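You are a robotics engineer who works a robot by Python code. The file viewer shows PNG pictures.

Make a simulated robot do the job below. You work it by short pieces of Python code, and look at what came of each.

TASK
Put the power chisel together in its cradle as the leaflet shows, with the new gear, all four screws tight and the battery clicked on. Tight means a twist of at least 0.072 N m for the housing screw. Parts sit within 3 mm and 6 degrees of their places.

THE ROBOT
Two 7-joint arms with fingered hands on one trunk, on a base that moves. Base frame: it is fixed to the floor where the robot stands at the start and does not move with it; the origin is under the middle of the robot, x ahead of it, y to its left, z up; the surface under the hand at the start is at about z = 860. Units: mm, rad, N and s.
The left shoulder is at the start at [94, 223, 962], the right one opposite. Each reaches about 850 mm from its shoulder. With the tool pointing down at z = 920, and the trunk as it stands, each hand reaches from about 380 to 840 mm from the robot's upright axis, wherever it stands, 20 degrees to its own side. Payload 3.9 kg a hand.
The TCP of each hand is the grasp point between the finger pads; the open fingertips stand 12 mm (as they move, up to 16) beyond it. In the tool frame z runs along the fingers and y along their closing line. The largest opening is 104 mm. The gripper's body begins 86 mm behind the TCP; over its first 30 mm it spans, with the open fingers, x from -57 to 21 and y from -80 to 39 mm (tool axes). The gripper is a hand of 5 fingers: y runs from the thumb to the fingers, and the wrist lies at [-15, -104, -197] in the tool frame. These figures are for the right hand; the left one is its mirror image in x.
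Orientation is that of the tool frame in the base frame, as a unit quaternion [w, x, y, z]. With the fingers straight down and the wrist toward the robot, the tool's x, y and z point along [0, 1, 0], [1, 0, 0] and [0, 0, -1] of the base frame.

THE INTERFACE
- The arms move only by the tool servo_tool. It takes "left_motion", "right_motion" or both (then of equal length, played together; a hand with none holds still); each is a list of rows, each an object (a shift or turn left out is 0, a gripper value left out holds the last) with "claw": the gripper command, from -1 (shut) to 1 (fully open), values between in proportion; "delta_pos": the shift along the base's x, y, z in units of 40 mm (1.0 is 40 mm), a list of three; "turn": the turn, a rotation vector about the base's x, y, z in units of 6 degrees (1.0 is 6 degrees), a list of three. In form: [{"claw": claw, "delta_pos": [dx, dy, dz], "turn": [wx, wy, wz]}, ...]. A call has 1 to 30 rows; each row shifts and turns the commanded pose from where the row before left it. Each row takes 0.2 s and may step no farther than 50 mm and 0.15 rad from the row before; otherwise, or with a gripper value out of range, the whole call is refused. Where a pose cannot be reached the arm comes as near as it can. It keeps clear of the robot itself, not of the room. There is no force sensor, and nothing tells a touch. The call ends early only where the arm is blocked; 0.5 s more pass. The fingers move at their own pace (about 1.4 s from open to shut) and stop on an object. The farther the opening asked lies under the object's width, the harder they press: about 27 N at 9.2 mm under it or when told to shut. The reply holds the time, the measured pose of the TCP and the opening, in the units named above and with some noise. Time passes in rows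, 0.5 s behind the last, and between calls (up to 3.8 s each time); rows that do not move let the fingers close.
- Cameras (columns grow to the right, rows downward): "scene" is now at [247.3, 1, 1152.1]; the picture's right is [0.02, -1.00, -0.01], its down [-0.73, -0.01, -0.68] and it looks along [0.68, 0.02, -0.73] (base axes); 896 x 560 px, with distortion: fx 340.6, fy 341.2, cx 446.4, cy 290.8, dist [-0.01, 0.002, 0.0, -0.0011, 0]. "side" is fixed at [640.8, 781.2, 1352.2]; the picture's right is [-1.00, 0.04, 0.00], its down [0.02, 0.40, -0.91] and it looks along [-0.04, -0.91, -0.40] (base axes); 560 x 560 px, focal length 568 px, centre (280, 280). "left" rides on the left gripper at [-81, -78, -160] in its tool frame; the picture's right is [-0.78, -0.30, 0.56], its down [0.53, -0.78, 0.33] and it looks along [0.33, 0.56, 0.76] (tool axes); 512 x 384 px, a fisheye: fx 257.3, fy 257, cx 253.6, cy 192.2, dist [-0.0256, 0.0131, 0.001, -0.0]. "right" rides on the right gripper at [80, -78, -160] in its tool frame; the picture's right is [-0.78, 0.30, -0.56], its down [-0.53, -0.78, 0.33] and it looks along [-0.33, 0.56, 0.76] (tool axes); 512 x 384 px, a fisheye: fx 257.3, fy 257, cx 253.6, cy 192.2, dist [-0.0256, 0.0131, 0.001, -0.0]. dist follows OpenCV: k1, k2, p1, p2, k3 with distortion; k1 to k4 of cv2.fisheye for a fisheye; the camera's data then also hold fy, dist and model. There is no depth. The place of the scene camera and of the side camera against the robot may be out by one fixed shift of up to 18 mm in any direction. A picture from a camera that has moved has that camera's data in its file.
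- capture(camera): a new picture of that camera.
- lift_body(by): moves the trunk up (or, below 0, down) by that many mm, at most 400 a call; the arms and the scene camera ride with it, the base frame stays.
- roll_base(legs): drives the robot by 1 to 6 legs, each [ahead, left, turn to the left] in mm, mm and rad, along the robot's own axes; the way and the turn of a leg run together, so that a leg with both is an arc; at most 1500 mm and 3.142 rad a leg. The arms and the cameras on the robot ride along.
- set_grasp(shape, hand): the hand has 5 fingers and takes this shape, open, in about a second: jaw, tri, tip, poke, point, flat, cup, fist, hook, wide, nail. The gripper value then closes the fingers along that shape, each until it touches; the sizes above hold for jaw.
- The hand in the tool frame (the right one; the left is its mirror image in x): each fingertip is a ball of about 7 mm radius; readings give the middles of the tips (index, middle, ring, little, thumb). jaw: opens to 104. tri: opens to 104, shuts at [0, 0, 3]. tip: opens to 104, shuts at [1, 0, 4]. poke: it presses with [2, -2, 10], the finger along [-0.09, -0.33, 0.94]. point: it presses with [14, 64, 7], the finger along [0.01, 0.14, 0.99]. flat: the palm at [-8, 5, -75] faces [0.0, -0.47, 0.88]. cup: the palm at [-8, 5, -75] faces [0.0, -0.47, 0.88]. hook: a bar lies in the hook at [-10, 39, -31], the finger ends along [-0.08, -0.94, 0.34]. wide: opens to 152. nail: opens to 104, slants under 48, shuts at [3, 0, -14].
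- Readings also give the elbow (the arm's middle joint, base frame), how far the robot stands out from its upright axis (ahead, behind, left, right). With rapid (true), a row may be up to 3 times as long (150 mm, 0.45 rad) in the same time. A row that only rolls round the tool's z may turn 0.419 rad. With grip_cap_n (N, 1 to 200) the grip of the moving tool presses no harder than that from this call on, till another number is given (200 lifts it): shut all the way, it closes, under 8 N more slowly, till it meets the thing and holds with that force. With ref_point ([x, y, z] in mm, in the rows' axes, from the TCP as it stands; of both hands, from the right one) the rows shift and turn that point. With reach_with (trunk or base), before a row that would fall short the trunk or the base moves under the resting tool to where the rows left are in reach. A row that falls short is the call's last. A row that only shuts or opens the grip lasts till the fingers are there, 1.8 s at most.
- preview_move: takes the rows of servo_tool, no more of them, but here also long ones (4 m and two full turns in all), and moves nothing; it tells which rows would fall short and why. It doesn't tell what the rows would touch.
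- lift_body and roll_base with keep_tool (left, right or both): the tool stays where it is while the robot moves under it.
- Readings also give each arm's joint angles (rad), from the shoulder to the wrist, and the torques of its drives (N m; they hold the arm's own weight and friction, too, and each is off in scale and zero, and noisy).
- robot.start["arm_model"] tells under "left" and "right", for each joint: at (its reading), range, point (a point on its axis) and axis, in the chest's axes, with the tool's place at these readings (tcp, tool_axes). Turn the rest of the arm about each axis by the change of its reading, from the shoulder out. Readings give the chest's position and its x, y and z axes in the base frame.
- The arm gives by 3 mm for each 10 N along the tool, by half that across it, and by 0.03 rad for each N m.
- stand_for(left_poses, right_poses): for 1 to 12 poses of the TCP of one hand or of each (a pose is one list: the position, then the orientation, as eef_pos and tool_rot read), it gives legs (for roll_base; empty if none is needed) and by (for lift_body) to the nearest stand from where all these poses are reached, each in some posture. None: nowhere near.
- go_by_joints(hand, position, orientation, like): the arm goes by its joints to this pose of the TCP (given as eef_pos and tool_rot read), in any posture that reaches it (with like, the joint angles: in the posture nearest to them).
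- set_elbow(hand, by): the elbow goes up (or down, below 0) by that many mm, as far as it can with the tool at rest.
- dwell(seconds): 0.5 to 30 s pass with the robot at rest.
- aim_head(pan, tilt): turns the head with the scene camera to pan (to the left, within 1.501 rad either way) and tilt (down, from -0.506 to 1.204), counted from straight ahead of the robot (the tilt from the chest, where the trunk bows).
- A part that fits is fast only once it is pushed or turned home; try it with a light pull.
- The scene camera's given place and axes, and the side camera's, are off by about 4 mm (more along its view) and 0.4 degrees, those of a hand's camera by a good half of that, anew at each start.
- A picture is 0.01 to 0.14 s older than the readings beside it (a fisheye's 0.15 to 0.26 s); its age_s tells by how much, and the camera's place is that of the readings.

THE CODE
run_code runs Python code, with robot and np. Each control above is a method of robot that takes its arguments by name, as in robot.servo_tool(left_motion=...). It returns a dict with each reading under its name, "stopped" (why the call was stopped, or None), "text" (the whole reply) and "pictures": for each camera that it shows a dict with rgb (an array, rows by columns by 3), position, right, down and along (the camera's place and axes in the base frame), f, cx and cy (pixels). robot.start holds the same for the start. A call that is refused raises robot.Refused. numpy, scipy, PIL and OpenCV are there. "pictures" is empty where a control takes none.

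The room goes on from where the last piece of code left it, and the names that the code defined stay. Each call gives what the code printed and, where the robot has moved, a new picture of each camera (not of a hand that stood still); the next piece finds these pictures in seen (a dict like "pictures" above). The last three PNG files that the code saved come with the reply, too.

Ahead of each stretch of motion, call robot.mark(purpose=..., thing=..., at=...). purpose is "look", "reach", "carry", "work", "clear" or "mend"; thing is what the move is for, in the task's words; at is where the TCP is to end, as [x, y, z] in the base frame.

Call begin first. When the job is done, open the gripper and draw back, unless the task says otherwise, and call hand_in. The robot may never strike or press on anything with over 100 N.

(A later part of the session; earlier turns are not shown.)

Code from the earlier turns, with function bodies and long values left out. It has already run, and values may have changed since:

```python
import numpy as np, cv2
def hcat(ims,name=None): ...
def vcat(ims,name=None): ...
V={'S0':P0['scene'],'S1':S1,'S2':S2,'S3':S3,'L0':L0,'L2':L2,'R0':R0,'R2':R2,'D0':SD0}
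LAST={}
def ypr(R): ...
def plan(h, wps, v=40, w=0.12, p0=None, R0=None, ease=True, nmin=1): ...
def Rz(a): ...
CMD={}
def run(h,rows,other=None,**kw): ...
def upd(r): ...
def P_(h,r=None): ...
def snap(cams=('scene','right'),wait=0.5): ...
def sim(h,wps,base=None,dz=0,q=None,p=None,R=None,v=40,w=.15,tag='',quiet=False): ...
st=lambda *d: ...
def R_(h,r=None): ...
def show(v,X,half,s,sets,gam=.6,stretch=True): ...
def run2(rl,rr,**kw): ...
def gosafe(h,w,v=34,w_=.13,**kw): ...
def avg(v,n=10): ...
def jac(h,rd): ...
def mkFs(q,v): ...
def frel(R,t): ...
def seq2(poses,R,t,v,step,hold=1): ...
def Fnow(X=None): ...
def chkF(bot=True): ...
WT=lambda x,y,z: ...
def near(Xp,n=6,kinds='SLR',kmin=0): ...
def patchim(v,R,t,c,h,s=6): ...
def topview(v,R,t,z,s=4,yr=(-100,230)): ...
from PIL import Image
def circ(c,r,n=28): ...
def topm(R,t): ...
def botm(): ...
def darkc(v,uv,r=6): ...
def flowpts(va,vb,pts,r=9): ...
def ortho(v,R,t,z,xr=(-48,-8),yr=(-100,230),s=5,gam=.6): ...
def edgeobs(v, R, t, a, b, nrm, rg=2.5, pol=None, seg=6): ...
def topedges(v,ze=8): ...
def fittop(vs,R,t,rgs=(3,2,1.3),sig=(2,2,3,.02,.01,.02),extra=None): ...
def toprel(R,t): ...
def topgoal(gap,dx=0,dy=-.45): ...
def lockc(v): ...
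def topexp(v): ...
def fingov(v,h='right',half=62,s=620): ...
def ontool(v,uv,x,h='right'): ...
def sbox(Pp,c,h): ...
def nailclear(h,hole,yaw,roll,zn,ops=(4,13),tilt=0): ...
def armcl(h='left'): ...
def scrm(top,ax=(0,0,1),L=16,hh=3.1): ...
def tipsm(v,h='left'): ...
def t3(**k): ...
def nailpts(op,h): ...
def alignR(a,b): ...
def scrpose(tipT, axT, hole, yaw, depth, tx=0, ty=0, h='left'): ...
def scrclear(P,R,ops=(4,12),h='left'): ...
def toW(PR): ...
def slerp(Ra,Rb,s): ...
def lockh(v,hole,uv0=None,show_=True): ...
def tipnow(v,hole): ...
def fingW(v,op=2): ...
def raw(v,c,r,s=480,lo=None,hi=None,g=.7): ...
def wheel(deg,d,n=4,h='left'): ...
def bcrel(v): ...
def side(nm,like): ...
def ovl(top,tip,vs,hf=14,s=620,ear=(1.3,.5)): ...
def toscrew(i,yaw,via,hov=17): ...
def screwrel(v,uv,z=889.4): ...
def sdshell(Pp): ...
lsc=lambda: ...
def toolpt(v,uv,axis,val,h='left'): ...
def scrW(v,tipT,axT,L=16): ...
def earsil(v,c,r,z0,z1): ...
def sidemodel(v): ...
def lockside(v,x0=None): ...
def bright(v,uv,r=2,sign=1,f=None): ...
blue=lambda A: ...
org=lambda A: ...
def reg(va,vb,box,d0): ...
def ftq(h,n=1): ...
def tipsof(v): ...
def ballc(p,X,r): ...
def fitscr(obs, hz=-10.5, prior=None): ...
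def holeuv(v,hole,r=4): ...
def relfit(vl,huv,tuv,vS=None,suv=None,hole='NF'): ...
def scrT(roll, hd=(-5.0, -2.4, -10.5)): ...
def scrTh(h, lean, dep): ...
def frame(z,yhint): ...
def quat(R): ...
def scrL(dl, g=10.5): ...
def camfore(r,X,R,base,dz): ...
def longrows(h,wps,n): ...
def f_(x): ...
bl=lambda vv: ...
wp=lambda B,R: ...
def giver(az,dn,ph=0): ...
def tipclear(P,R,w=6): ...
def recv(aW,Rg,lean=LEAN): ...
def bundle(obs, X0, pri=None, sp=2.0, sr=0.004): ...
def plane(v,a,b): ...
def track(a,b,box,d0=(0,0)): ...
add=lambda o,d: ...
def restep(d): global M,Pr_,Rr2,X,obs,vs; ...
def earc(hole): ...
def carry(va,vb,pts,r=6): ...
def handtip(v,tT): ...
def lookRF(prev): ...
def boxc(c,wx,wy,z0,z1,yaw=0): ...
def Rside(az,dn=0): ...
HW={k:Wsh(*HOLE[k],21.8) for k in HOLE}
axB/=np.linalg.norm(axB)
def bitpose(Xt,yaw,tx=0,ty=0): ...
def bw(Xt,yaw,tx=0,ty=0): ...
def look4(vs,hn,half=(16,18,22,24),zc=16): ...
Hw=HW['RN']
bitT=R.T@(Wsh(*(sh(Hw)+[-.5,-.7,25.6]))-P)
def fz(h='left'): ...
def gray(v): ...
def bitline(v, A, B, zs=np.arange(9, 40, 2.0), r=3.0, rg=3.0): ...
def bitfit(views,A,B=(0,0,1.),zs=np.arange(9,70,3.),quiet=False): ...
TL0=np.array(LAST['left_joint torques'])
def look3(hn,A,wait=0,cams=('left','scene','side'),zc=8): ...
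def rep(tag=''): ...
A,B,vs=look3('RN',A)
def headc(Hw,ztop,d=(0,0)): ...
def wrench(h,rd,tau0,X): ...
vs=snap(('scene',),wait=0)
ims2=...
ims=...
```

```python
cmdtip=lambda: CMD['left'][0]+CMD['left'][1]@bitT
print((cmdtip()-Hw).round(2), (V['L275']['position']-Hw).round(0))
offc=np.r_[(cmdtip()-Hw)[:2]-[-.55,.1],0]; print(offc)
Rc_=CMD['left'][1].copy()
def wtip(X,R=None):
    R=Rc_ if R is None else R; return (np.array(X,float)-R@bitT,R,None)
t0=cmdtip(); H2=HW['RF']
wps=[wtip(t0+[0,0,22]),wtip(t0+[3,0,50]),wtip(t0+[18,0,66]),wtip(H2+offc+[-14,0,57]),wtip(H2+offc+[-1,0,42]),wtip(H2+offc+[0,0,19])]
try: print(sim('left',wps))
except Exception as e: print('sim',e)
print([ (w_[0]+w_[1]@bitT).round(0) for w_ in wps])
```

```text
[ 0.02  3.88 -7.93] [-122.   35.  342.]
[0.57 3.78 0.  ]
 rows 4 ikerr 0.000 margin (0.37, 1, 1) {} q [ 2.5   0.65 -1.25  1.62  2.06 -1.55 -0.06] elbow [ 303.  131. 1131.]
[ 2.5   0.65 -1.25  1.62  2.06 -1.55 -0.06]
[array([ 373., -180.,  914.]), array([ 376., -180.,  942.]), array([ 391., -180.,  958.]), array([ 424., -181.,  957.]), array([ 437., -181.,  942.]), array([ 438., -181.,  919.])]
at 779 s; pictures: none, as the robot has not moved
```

```python
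robot.mark(purpose='reach',thing='housing screw (far rear)',at=[float(x) for x in wps[-1][0].round(0)])
r=gosafe('left',wps,v=22)
Hw=HW['RF']; TL0=np.array(LAST['left_joint torques']); rep('hover')
vs=snap(('left','scene','side','right'),wait=0.5)
for v in vs: avg(v,5)
for v in vs:
    if v[0]!='D': lockc(v)
Image.fromarray(V[vs[0]]['rgb']).resize((1024,768),Image.BICUBIC).save('d.png')
vert=[np.array([Hw+[0,0,z] for z in np.arange(0,45,1.)])]
ims=[show(v,Hw+[0,0,14],20,560,[((255,0,0),vert)],gam=1.) for v in vs]
vcat([hcat(ims[:2]),hcat(ims[2:])]).save('c.png')
```

```text
rows 9 err [ 0.45 -2.52  1.83] [ 0.05 -0.19 -0.1 ] meas-cmd [ 0.45 -2.52  1.83] [ 0.05 -0.19 -0.1 ]
hover t 782.1 F [0. 0. 0.] tip [ 1.7  1.4 20.8] cmd z 19.0 ypr [-70.1    1.     9.98] tau7 -0.07 tau5 -0.22
views ['L278', 'S278', 'D278', 'R278']
L278 2 holes; px before [ 0.5 -1.9  0.2 -1.6] after [-0.  -0.1  0.  -0. ]
[ 0.39 -1.25  0.24 -0.   -0.    0.  ]
S278 2 holes; px before [-0.1 -0.   0.   0. ] after [-0. -0.  0. -0.]
[-0.02 -0.01 -0.06 -0.    0.   -0.  ]
R278 2 holes; px before [ 0.9 -0.8  1.3 -0.8] after [-0.1 -0.   0.1 -0. ]
[ 0.98 -0.65  0.21 -0.   -0.    0.  ]
at 783 s; pictures: scene, left, side, d.png, c.png
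```

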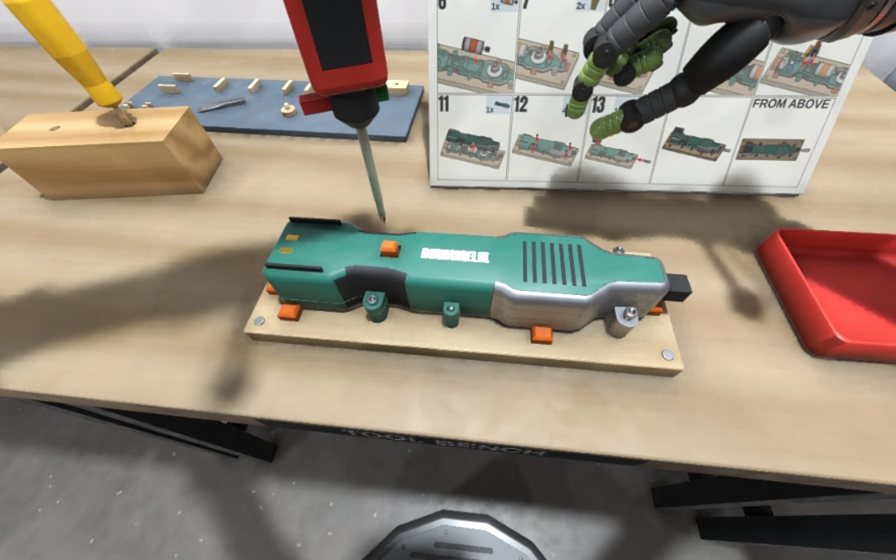

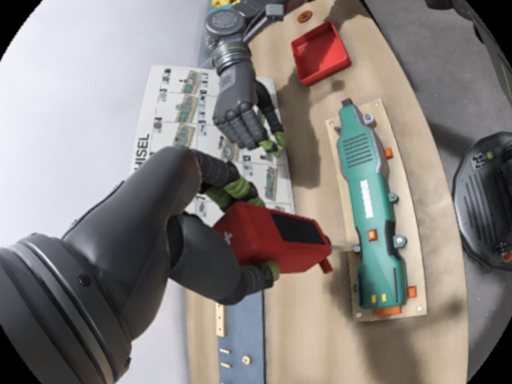

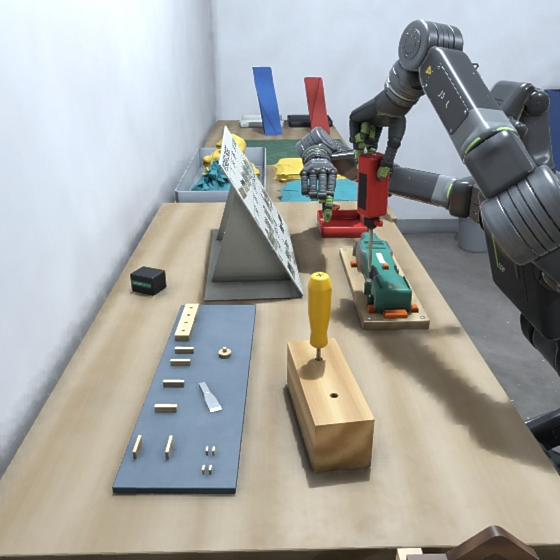

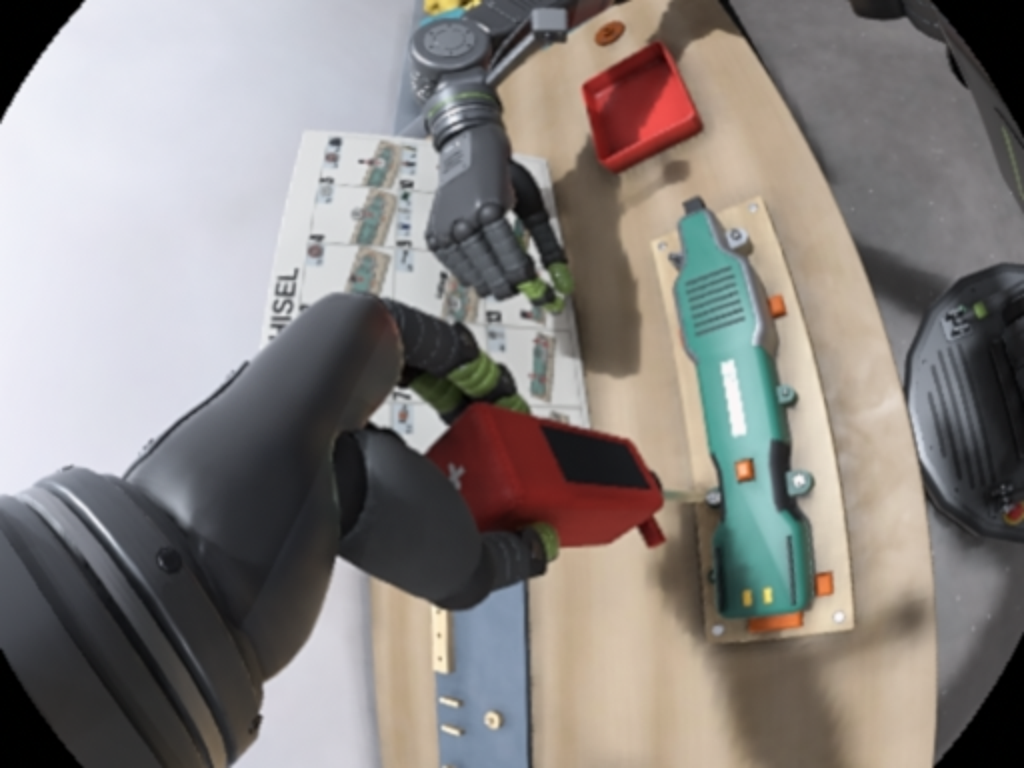

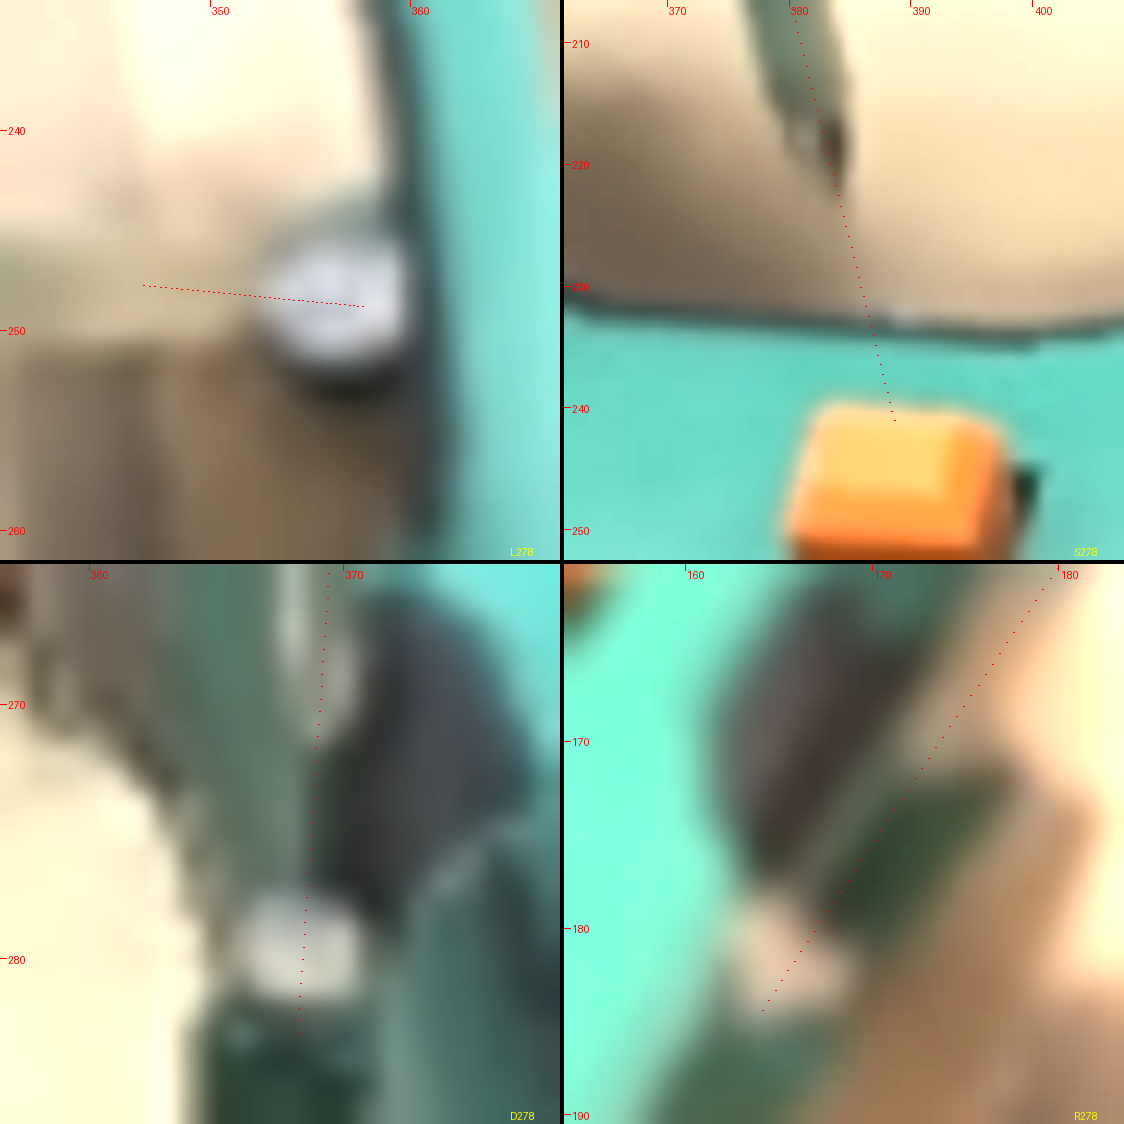

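```python
A0=Hw+[0,0,20]
for vv in (['S278','L278','D278'],['S278','R278','D278'],['S278','L278','R278','D278']):
    A,B=bitfit(vv,A0)
    print(vv,'axis at Z=6:',(A+B*((Hw[2]+6-A[2])/B[2])-Hw).round(2),'at tip',(A-Hw).round(2),'tilt',np.degrees(B[:2]).round(2))
ax=[np.array([A+B*z for z in np.arange(-14,70,1.)])]
ims=[show(v,Hw+[0,0,40],48,560,[((0,0,255),ax)],gam=1.) for v in vs]
vcat([hcat(ims[:2]),hcat(ims[2:])]).save('c.png')
ims=[show(v,Hw+[0,0,6],10,420,[((255,0,0),headc(Hw,7,(0,0)))],gam=1.) for v in vs]
hcat(ims).save('d.png')
```

```text
median res [0.02, -0.02, 0.05]
['S278', 'L278', 'D278'] axis at Z=6: [0.13 0.26 6.  ] at tip [ 0.35  0.33 20.  ] tilt [0.87 0.27]
median res [0.0, -0.06, -0.3]
['S278', 'R278', 'D278'] axis at Z=6: [-0.88  0.02  6.  ] at tip [-0.56  0.1  20.  ] tilt [1.29 0.3 ]
median res [0.05, -0.2, -0.15, -0.19]
['S278', 'L278', 'R278', 'D278'] axis at Z=6: [-0.4   0.24  6.  ] at tip [-0.16  0.28 20.  ] tilt [0.95 0.16]
at 783 s; pictures: c.png, d.png
```

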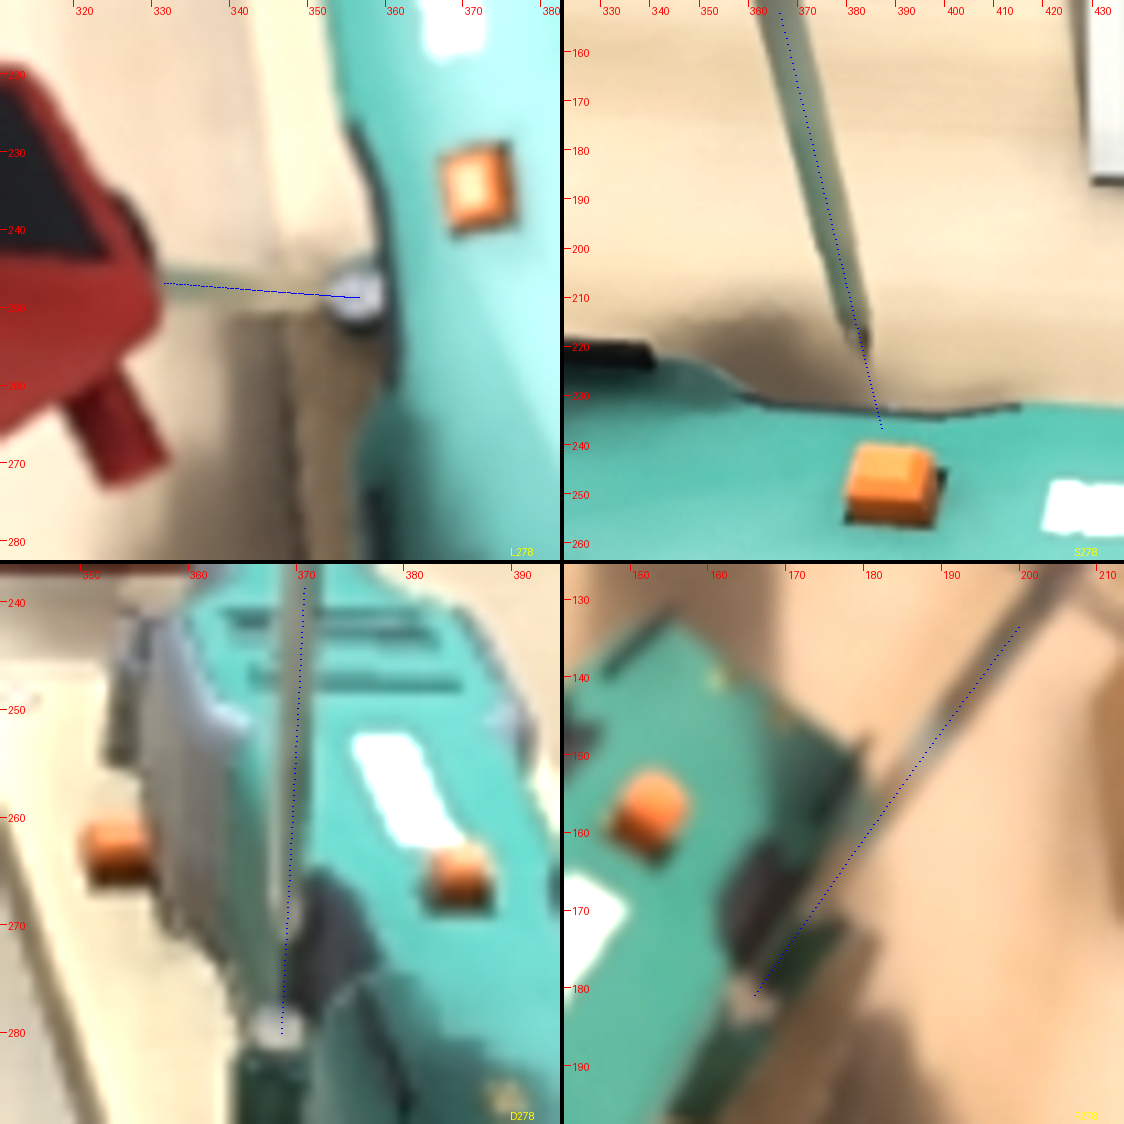

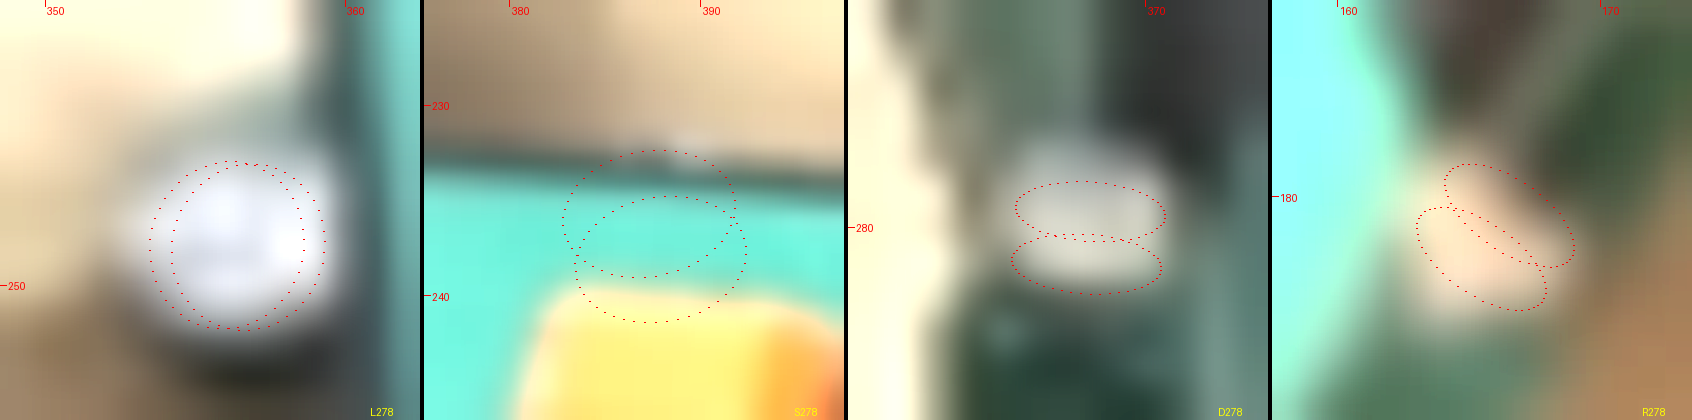

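```python
robot.mark(purpose='work',thing='housing screw (far rear)',at=[float(x) for x in (CMD['left'][0]+[0,0,-25]).round(0)])
run('left',[st(0,-.1,-4),st(0,-.1,-5),st(0,0,-3.5),st(0,0,-2)]); rep('in')
A,B,vs=look3('RF',A+[0,0,-5],cams=('left','scene','side','right'))
```

```text
in t 783.8 F [ 0.4 -0.5 -2. ] tip [2.  2.6 7. ] cmd z 4.5 ypr [-70.06   1.07   9.94] tau7 -0.1 tau5 -0.14
views ['L279', 'S279', 'D279', 'R279']
L279 3 holes; px before [-0.1 -0.7 -0.4 -1.2 -0.3 -0.8] after [-0.   0.  -0.  -0.2  0.1  0.1]
[-0.64 -0.58 -0.46 -0.    0.    0.  ]
S279 2 holes; px before [-0.1  0.1  0.   0. ] after [-0.  0.  0. -0.]
[-0.01  0.02 -0.02  0.    0.    0.  ]
R279 2 holes; px before [ 0.3 -1.3  0.9 -1.1] after [-0.1 -0.   0.1 -0. ]
[ 0.97 -1.08 -0.11 -0.   -0.   -0.  ]
median res [-0.12, 0.05, -0.01, -0.08]
axis at Z=6: [-0.24 -0.43  6.  ] tilt [0.78 0.32]
at 784 s; pictures: scene, left, side, c.png
```

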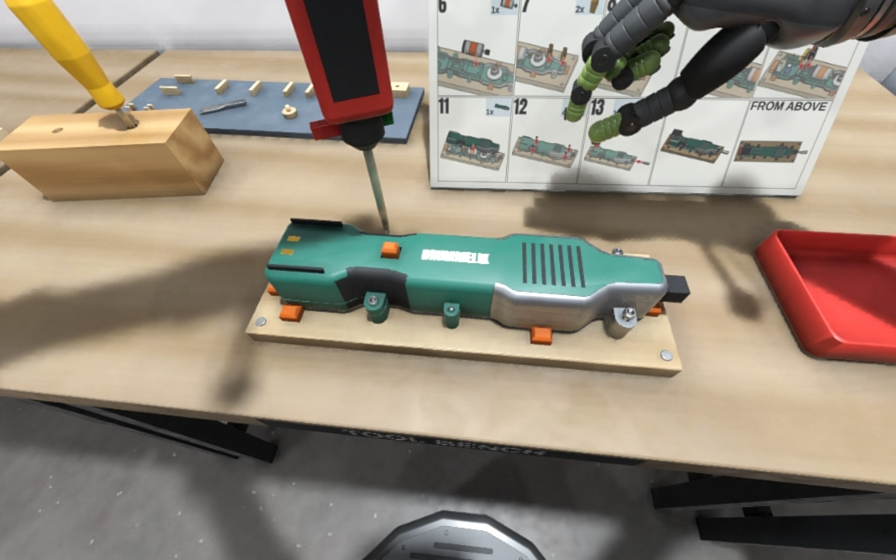

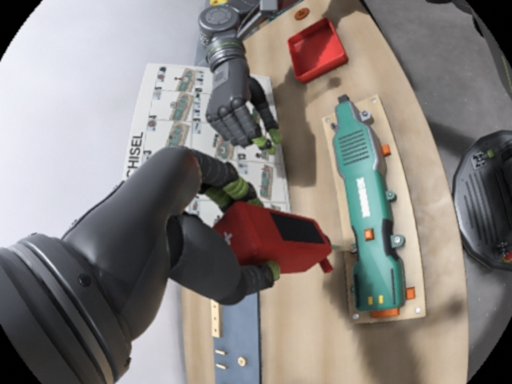

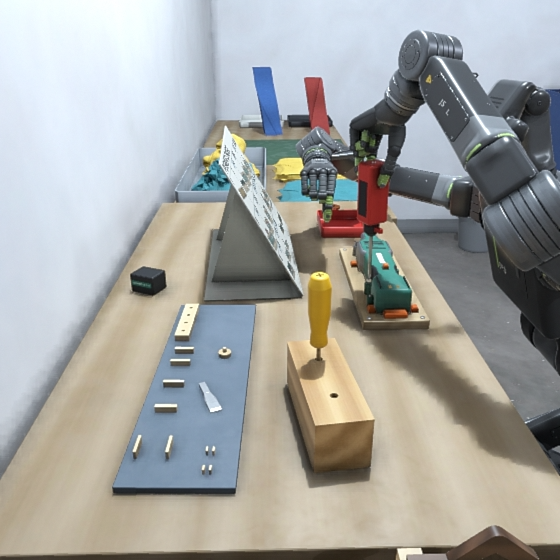

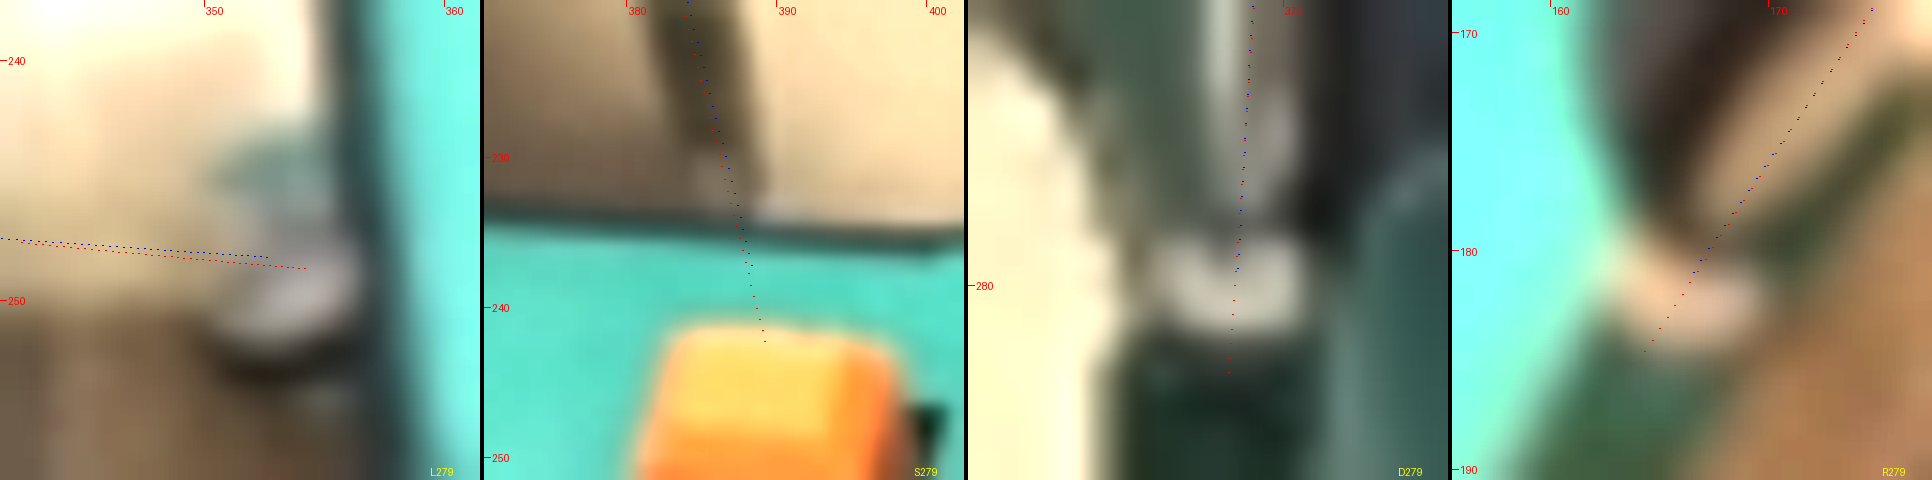

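```python
TL0=np.array(LAST['left_joint torques'])
run('left',[st(0.1,.4,-2.5),st(0,0,-2.3)]); rep('seat')
A,B,vs=look3('RF',A+[0,0,-4],cams=('left','scene','side','right'))
```

```text
seat t 784.4 F [-0.7  0.3  3. ] tip [1.9 3.5 3.1] cmd z -0.3 ypr [-70.02   1.    10.03] tau7 -0.16 tau5 -0.32
views ['L280', 'S280', 'D280', 'R280']
L280 3 holes; px before [-0.6 -0.7 -0.5 -0.9 -0.8 -0.7] after [-0.  -0.   0.1 -0.1 -0.1  0. ]
[-0.61 -0.49 -0.14 -0.    0.    0.  ]
S280 2 holes; px before [0. 0. 0. 0.] after [0. 0. 0. 0.]
[0. 0. 0. 0. 0. 0.]
R280 2 holes; px before [ 0.9 -0.5  1.3 -0.5] after [-0.  -0.   0.1  0. ]
[ 0.89 -0.46  0.22 -0.   -0.    0.  ]
median res [-0.42, 0.01, -0.13, -0.2]
axis at Z=6: [ 0.4 -0.1  6. ] tilt [0.56 0.4 ]
at 785 s; pictures: scene, left, side, c.png
```

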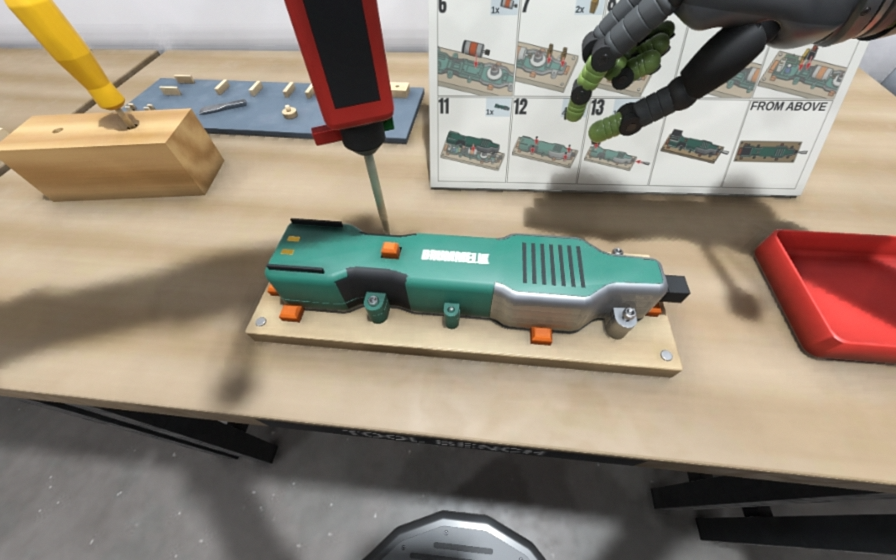

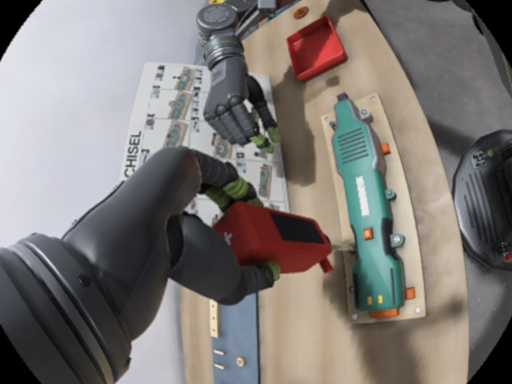

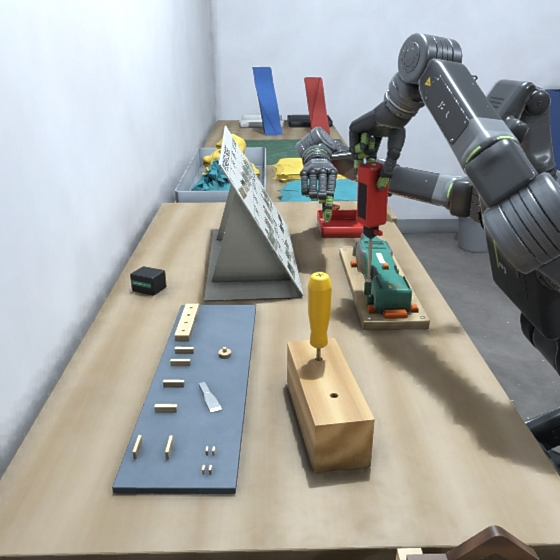

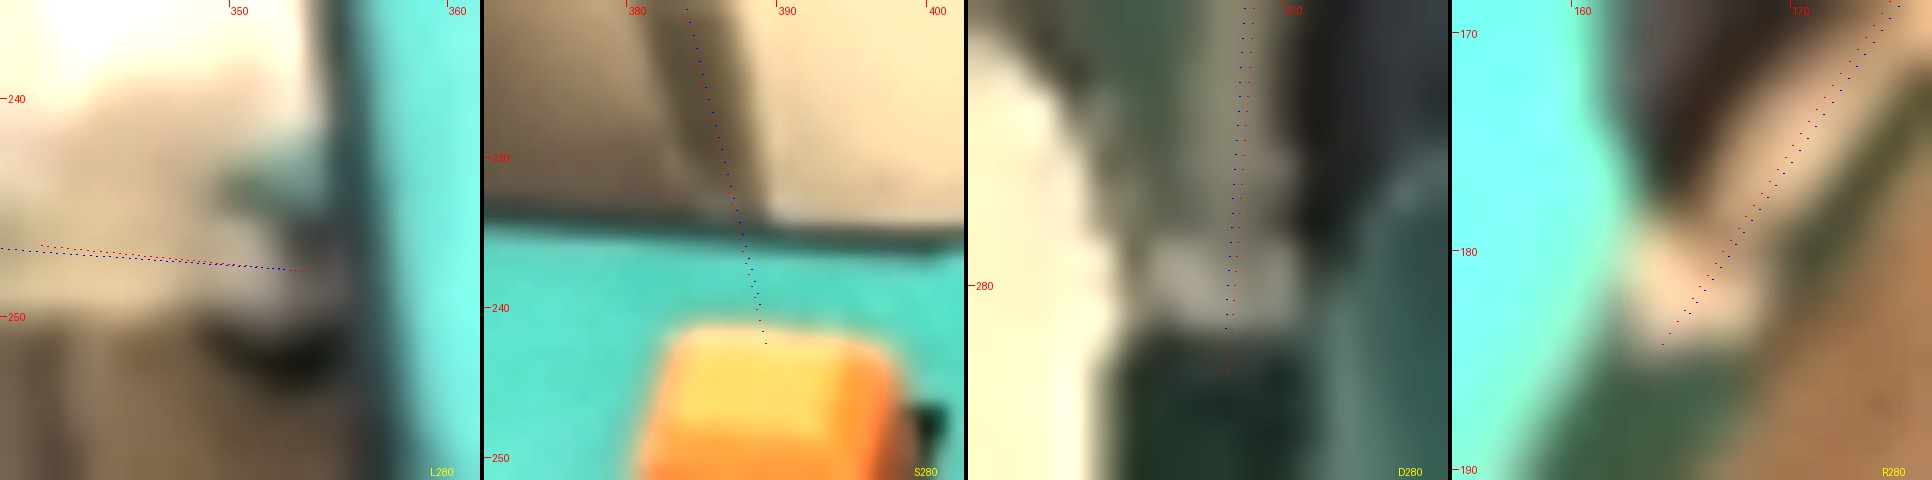

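```python
run('left',[st(0,0,-2.2),st(0,0,-2.2)]+[st(0,0,-.8)]*4+[st(0,0,0)]*4); rep('pushed'); print(wrench('left',LAST,TL0,Hw+[0,0,4])[0].round(3))
vs=snap(('scene','side','right','left'),wait=0)
upd(robot.dwell(seconds=0.5)); rep('dwell'); print(wrench('left',LAST,TL0,Hw+[0,0,4])[0].round(3))
for v in vs:
    if v[0]!='D': lockc(v)
ims=[show(v,Hw+[0,0,6],10,420,[((255,0,0),headc(Hw,4,(0,0)))],gam=1.) for v in vs]
ims2=[Image.fromarray(V[v]['rgb']).crop((300,70,410,180)).resize((420,420),Image.BICUBIC) for v in ('S280',vs[0])]
vcat([hcat(ims),hcat(ims2)]).save('c.png')
```

```text
pushed t 786.8 F [-0.5  1.5 15.3] tip [ 2.3  1.8 -0.7] cmd z -7.9 ypr [-70.05   0.83  10.04] tau7 -0.05 tau5 0.09
[-0.51  1.43 15.33 -0.04]
views ['S281', 'D281', 'R281', 'L281']
dwell t 790.2 F [-0.5  0.4  9.9] tip [ 2.2  3.  -2.4] cmd z -7.9 ypr [-69.91   1.03  10.1 ] tau7 -0.42 tau5 0.15
[-0.5   0.77  9.9   0.36]
S281 2 holes; px before [0. 0. 0. 0.] after [0. 0. 0. 0.]
[0. 0. 0. 0. 0. 0.]
R281 2 holes; px before [ 0.7 -0.8  1.2 -0.8] after [-0.1 -0.   0.1 -0. ]
[ 0.9  -0.7   0.17 -0.   -0.    0.  ]
L281 3 holes; px before [-0.3 -1.  -0.7 -1.2 -0.8 -1.1] after [ 0.   0.   0.  -0.1 -0.1  0. ]
[-0.63 -0.76 -0.27 -0.    0.    0.  ]
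at 791 s; pictures: scene, left, side, c.png
```

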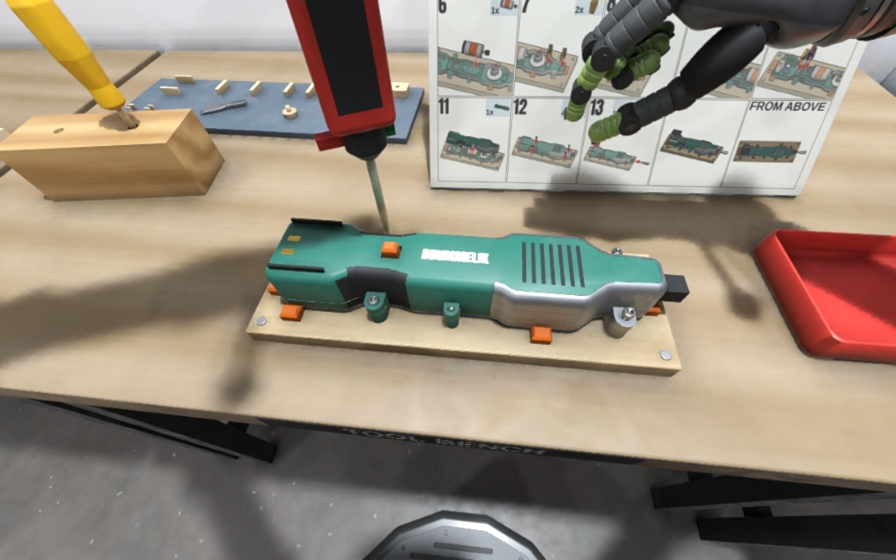

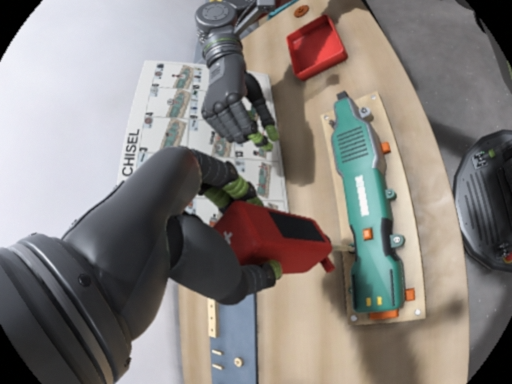

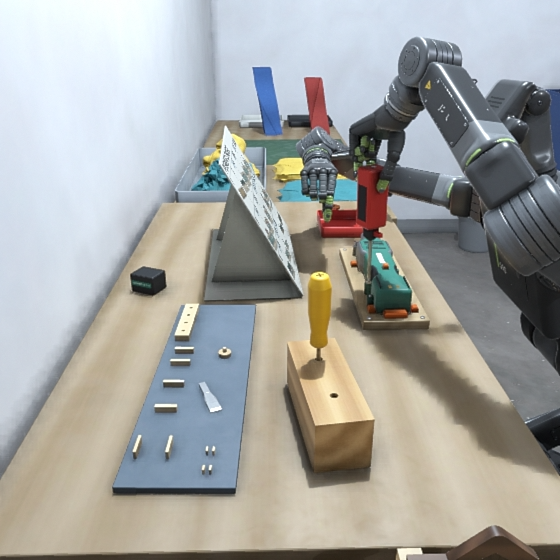

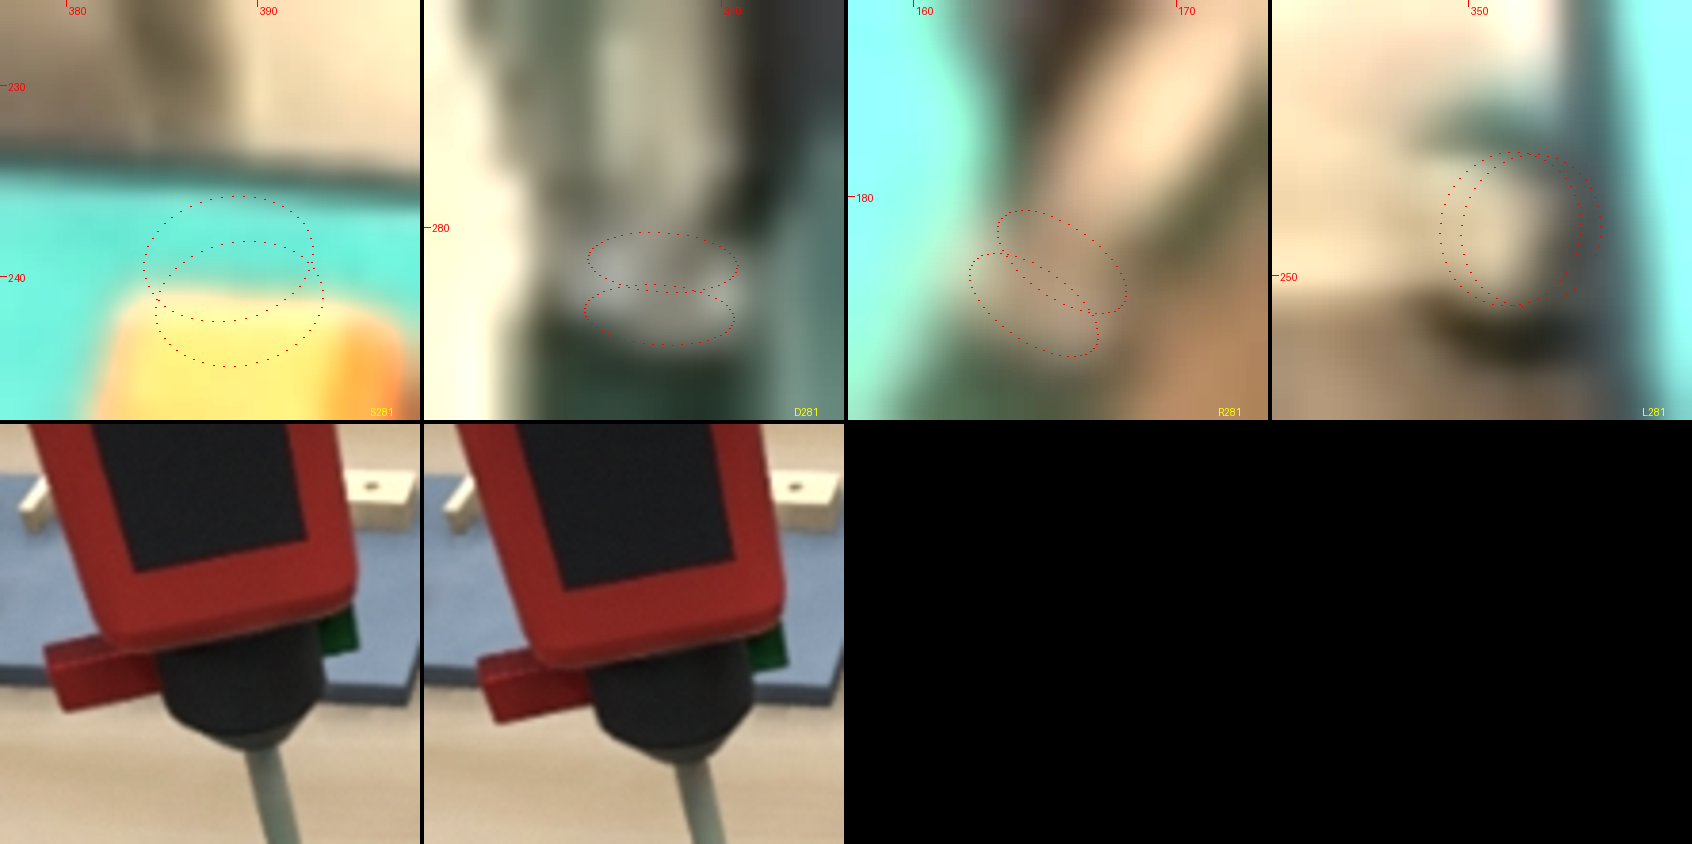

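```python
run('left',[st(0,0,-1.8),st(0,0,0),st(0,0,0)]); rep('pushed'); print(wrench('left',LAST,TL0,Hw+[0,0,4])[0].round(3))
vs=snap(('scene','side','right'),wait=0)
upd(robot.dwell(seconds=0.5)); rep('dwell'); print(wrench('left',LAST,TL0,Hw+[0,0,4])[0].round(3))
for v in vs:
    if v[0]!='D': lockc(v)
ims=[show(v,Hw+[0,0,6],10,420,[((255,0,0),headc(Hw,3.1,(0,0)))],gam=1.) for v in ('D280','D281',vs[1],vs[2])]
ims2=[Image.fromarray(V[v]['rgb']).crop((300,70,410,180)).resize((420,420),Image.BICUBIC) for v in ('S280','S281',vs[0])]
vcat([hcat(ims),hcat(ims2)]).save('c.png')
```

```text
pushed t 793.8 F [-0.3  0.4 12. ] tip [ 3.1  0.9 -1.6] cmd z -9.7 ypr [-69.8    0.85  10.07] tau7 -0.27 tau5 0.11
[-0.35  0.52 11.96  0.15]
views ['S282', 'D282', 'R282']
dwell t 796.8 F [-0.5  0.6 13.7] tip [ 2.8  1.3 -2.2] cmd z -9.7 ypr [-69.84   0.88  10.06] tau7 -0.29 tau5 0.14
[-0.52  0.77 13.65  0.17]
S282 2 holes; px before [ 0.1 -0.3 -0.  -0.1] after [ 0. -0. -0.  0.]
[ 0.01 -0.06  0.06 -0.   -0.   -0.  ]
R282 2 holes; px before [ 1.4 -0.4  0.8 -0.8] after [ 0.1  0.  -0.  -0. ]
[-0.01  0.07  1.11 -0.   -0.    0.  ]
at 797 s; pictures: scene, side, c.png
```

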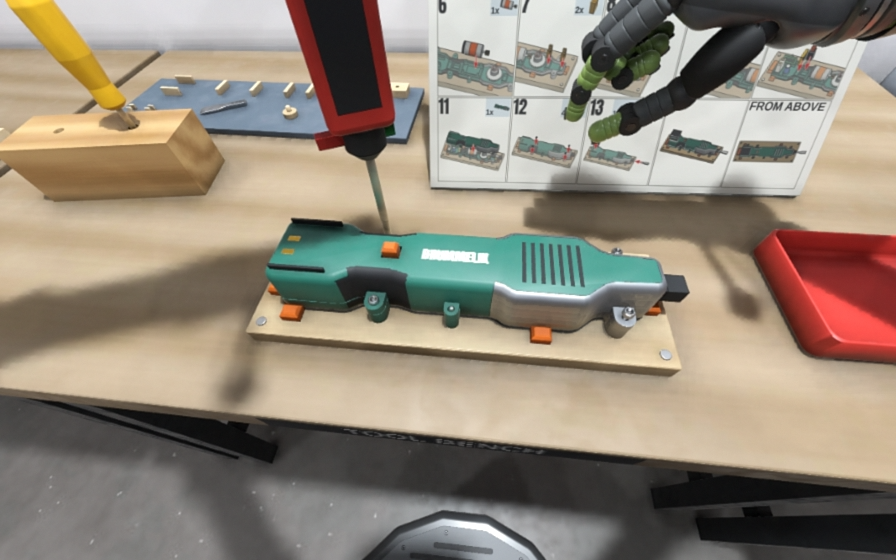

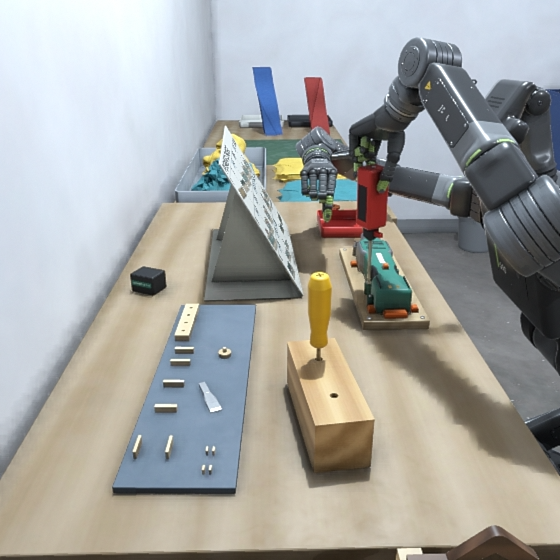

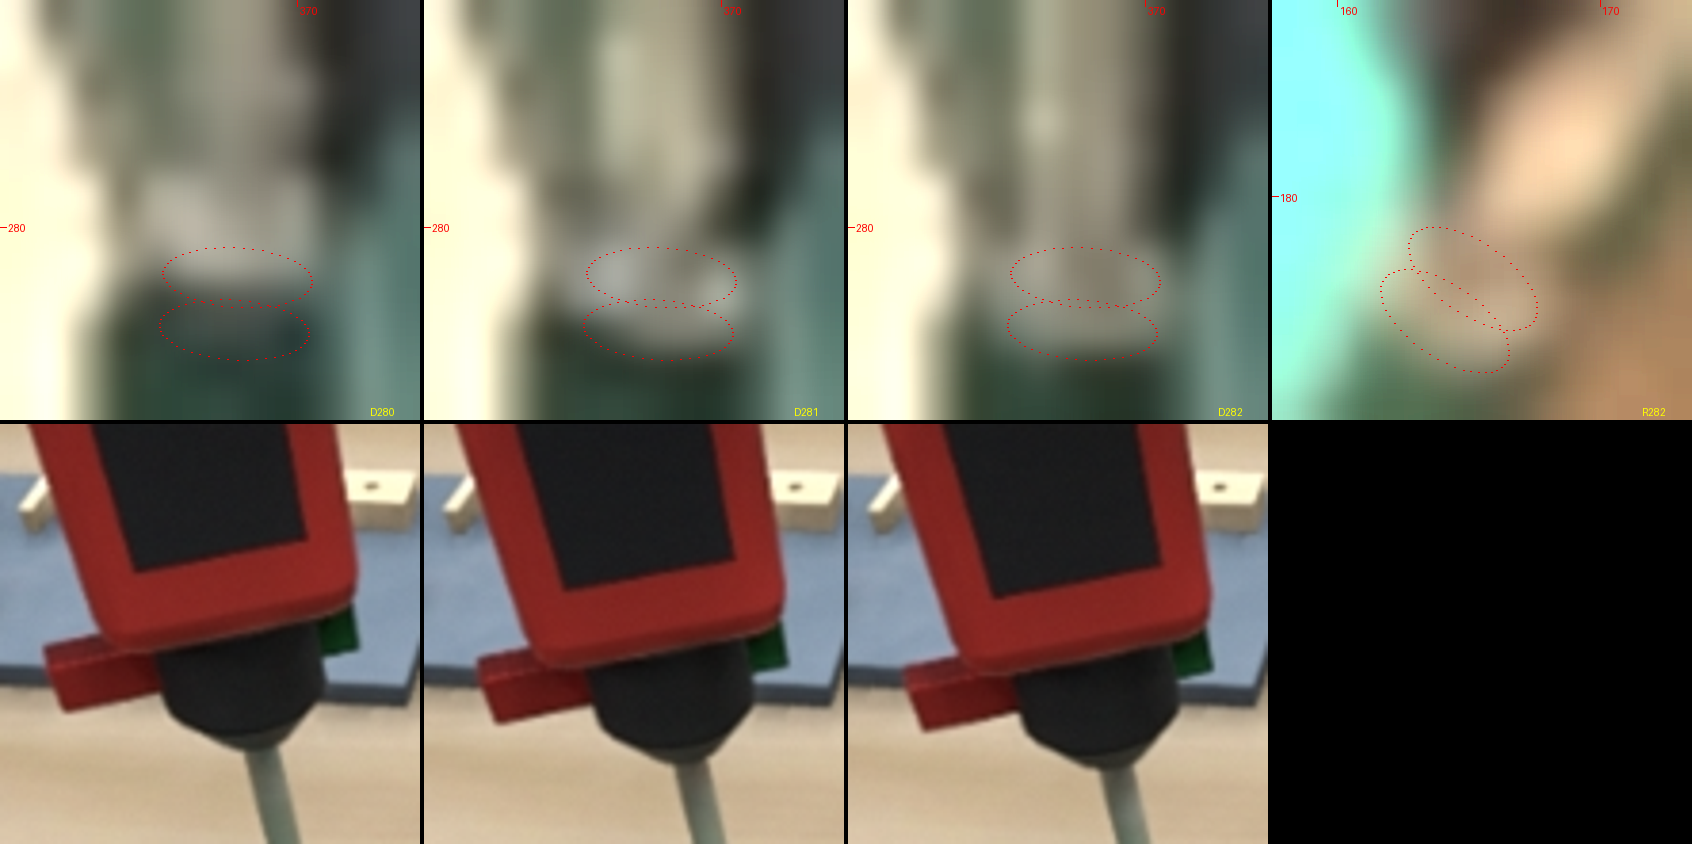

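```python
print(robot.servo_tool.__doc__ if False else '')
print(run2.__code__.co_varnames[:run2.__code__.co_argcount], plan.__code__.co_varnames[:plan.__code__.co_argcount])
t0=cmdtip(); H2=HW['NF']; offc=np.r_[(t0-Hw)[:2],0]; print(offc)
R1=Rz(np.radians(-30))@Rc_ if abs(np.linalg.det(Rz(1.))-1)<1e-6 and abs(Rz(1.)[0,0]-np.cos(1.))<1e-6 else Rz(-30)@Rc_
print(ypr(R1), np.degrees((R1@axB)[:2]), np.degrees((Rc_@axB)[:2]))
oc=np.array([1.5,3,0])
wps=[wtip(t0+[0,0,22]),wtip(t0+[0,-6,52]),wtip(t0+[0,-35,66],slerp(Rc_,R1,.15)),wtip(H2+oc+[2,45,57],slerp(Rc_,R1,.85)),wtip(H2+oc+[0,6,44],R1),wtip(H2+oc+[0,0,23],R1)]
print(sim('left',wps))
wr=[(np.array([505,-490,990.]),CMD['right'][1],None)]
print(sim('right',wr))
rl=plan('left',wps,30,.13,p0=CMD['left'][0],R0=CMD['left'][1]); rr=plan('right',wr,34,.13,p0=CMD['right'][0],R0=CMD['right'][1]); print(len(rl),len(rr))
rr=rr+[st(0,0,0)]*(len(rl)-len(rr))
print(robot.preview_move(left_motion=rl,right_motion=rr)['text'][:300])
print(V['R282']['position'], LAST['right_elbow'], LAST['left_elbow'])
```

```text
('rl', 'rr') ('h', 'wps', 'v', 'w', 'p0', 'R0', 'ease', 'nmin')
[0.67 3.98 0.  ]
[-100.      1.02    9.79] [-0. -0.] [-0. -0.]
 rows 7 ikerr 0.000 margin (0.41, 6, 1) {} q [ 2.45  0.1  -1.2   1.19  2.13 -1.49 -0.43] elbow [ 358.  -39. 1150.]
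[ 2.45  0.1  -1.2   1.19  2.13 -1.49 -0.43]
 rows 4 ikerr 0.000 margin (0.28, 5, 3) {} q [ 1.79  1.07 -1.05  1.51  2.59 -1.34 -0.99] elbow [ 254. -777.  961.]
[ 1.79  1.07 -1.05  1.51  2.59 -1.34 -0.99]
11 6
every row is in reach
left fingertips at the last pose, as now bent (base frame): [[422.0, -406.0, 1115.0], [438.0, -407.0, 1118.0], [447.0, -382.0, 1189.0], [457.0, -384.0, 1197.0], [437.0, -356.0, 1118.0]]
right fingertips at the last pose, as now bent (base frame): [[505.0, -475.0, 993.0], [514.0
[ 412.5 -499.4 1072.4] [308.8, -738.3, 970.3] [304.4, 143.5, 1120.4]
at 800 s; pictures: scene, side
```

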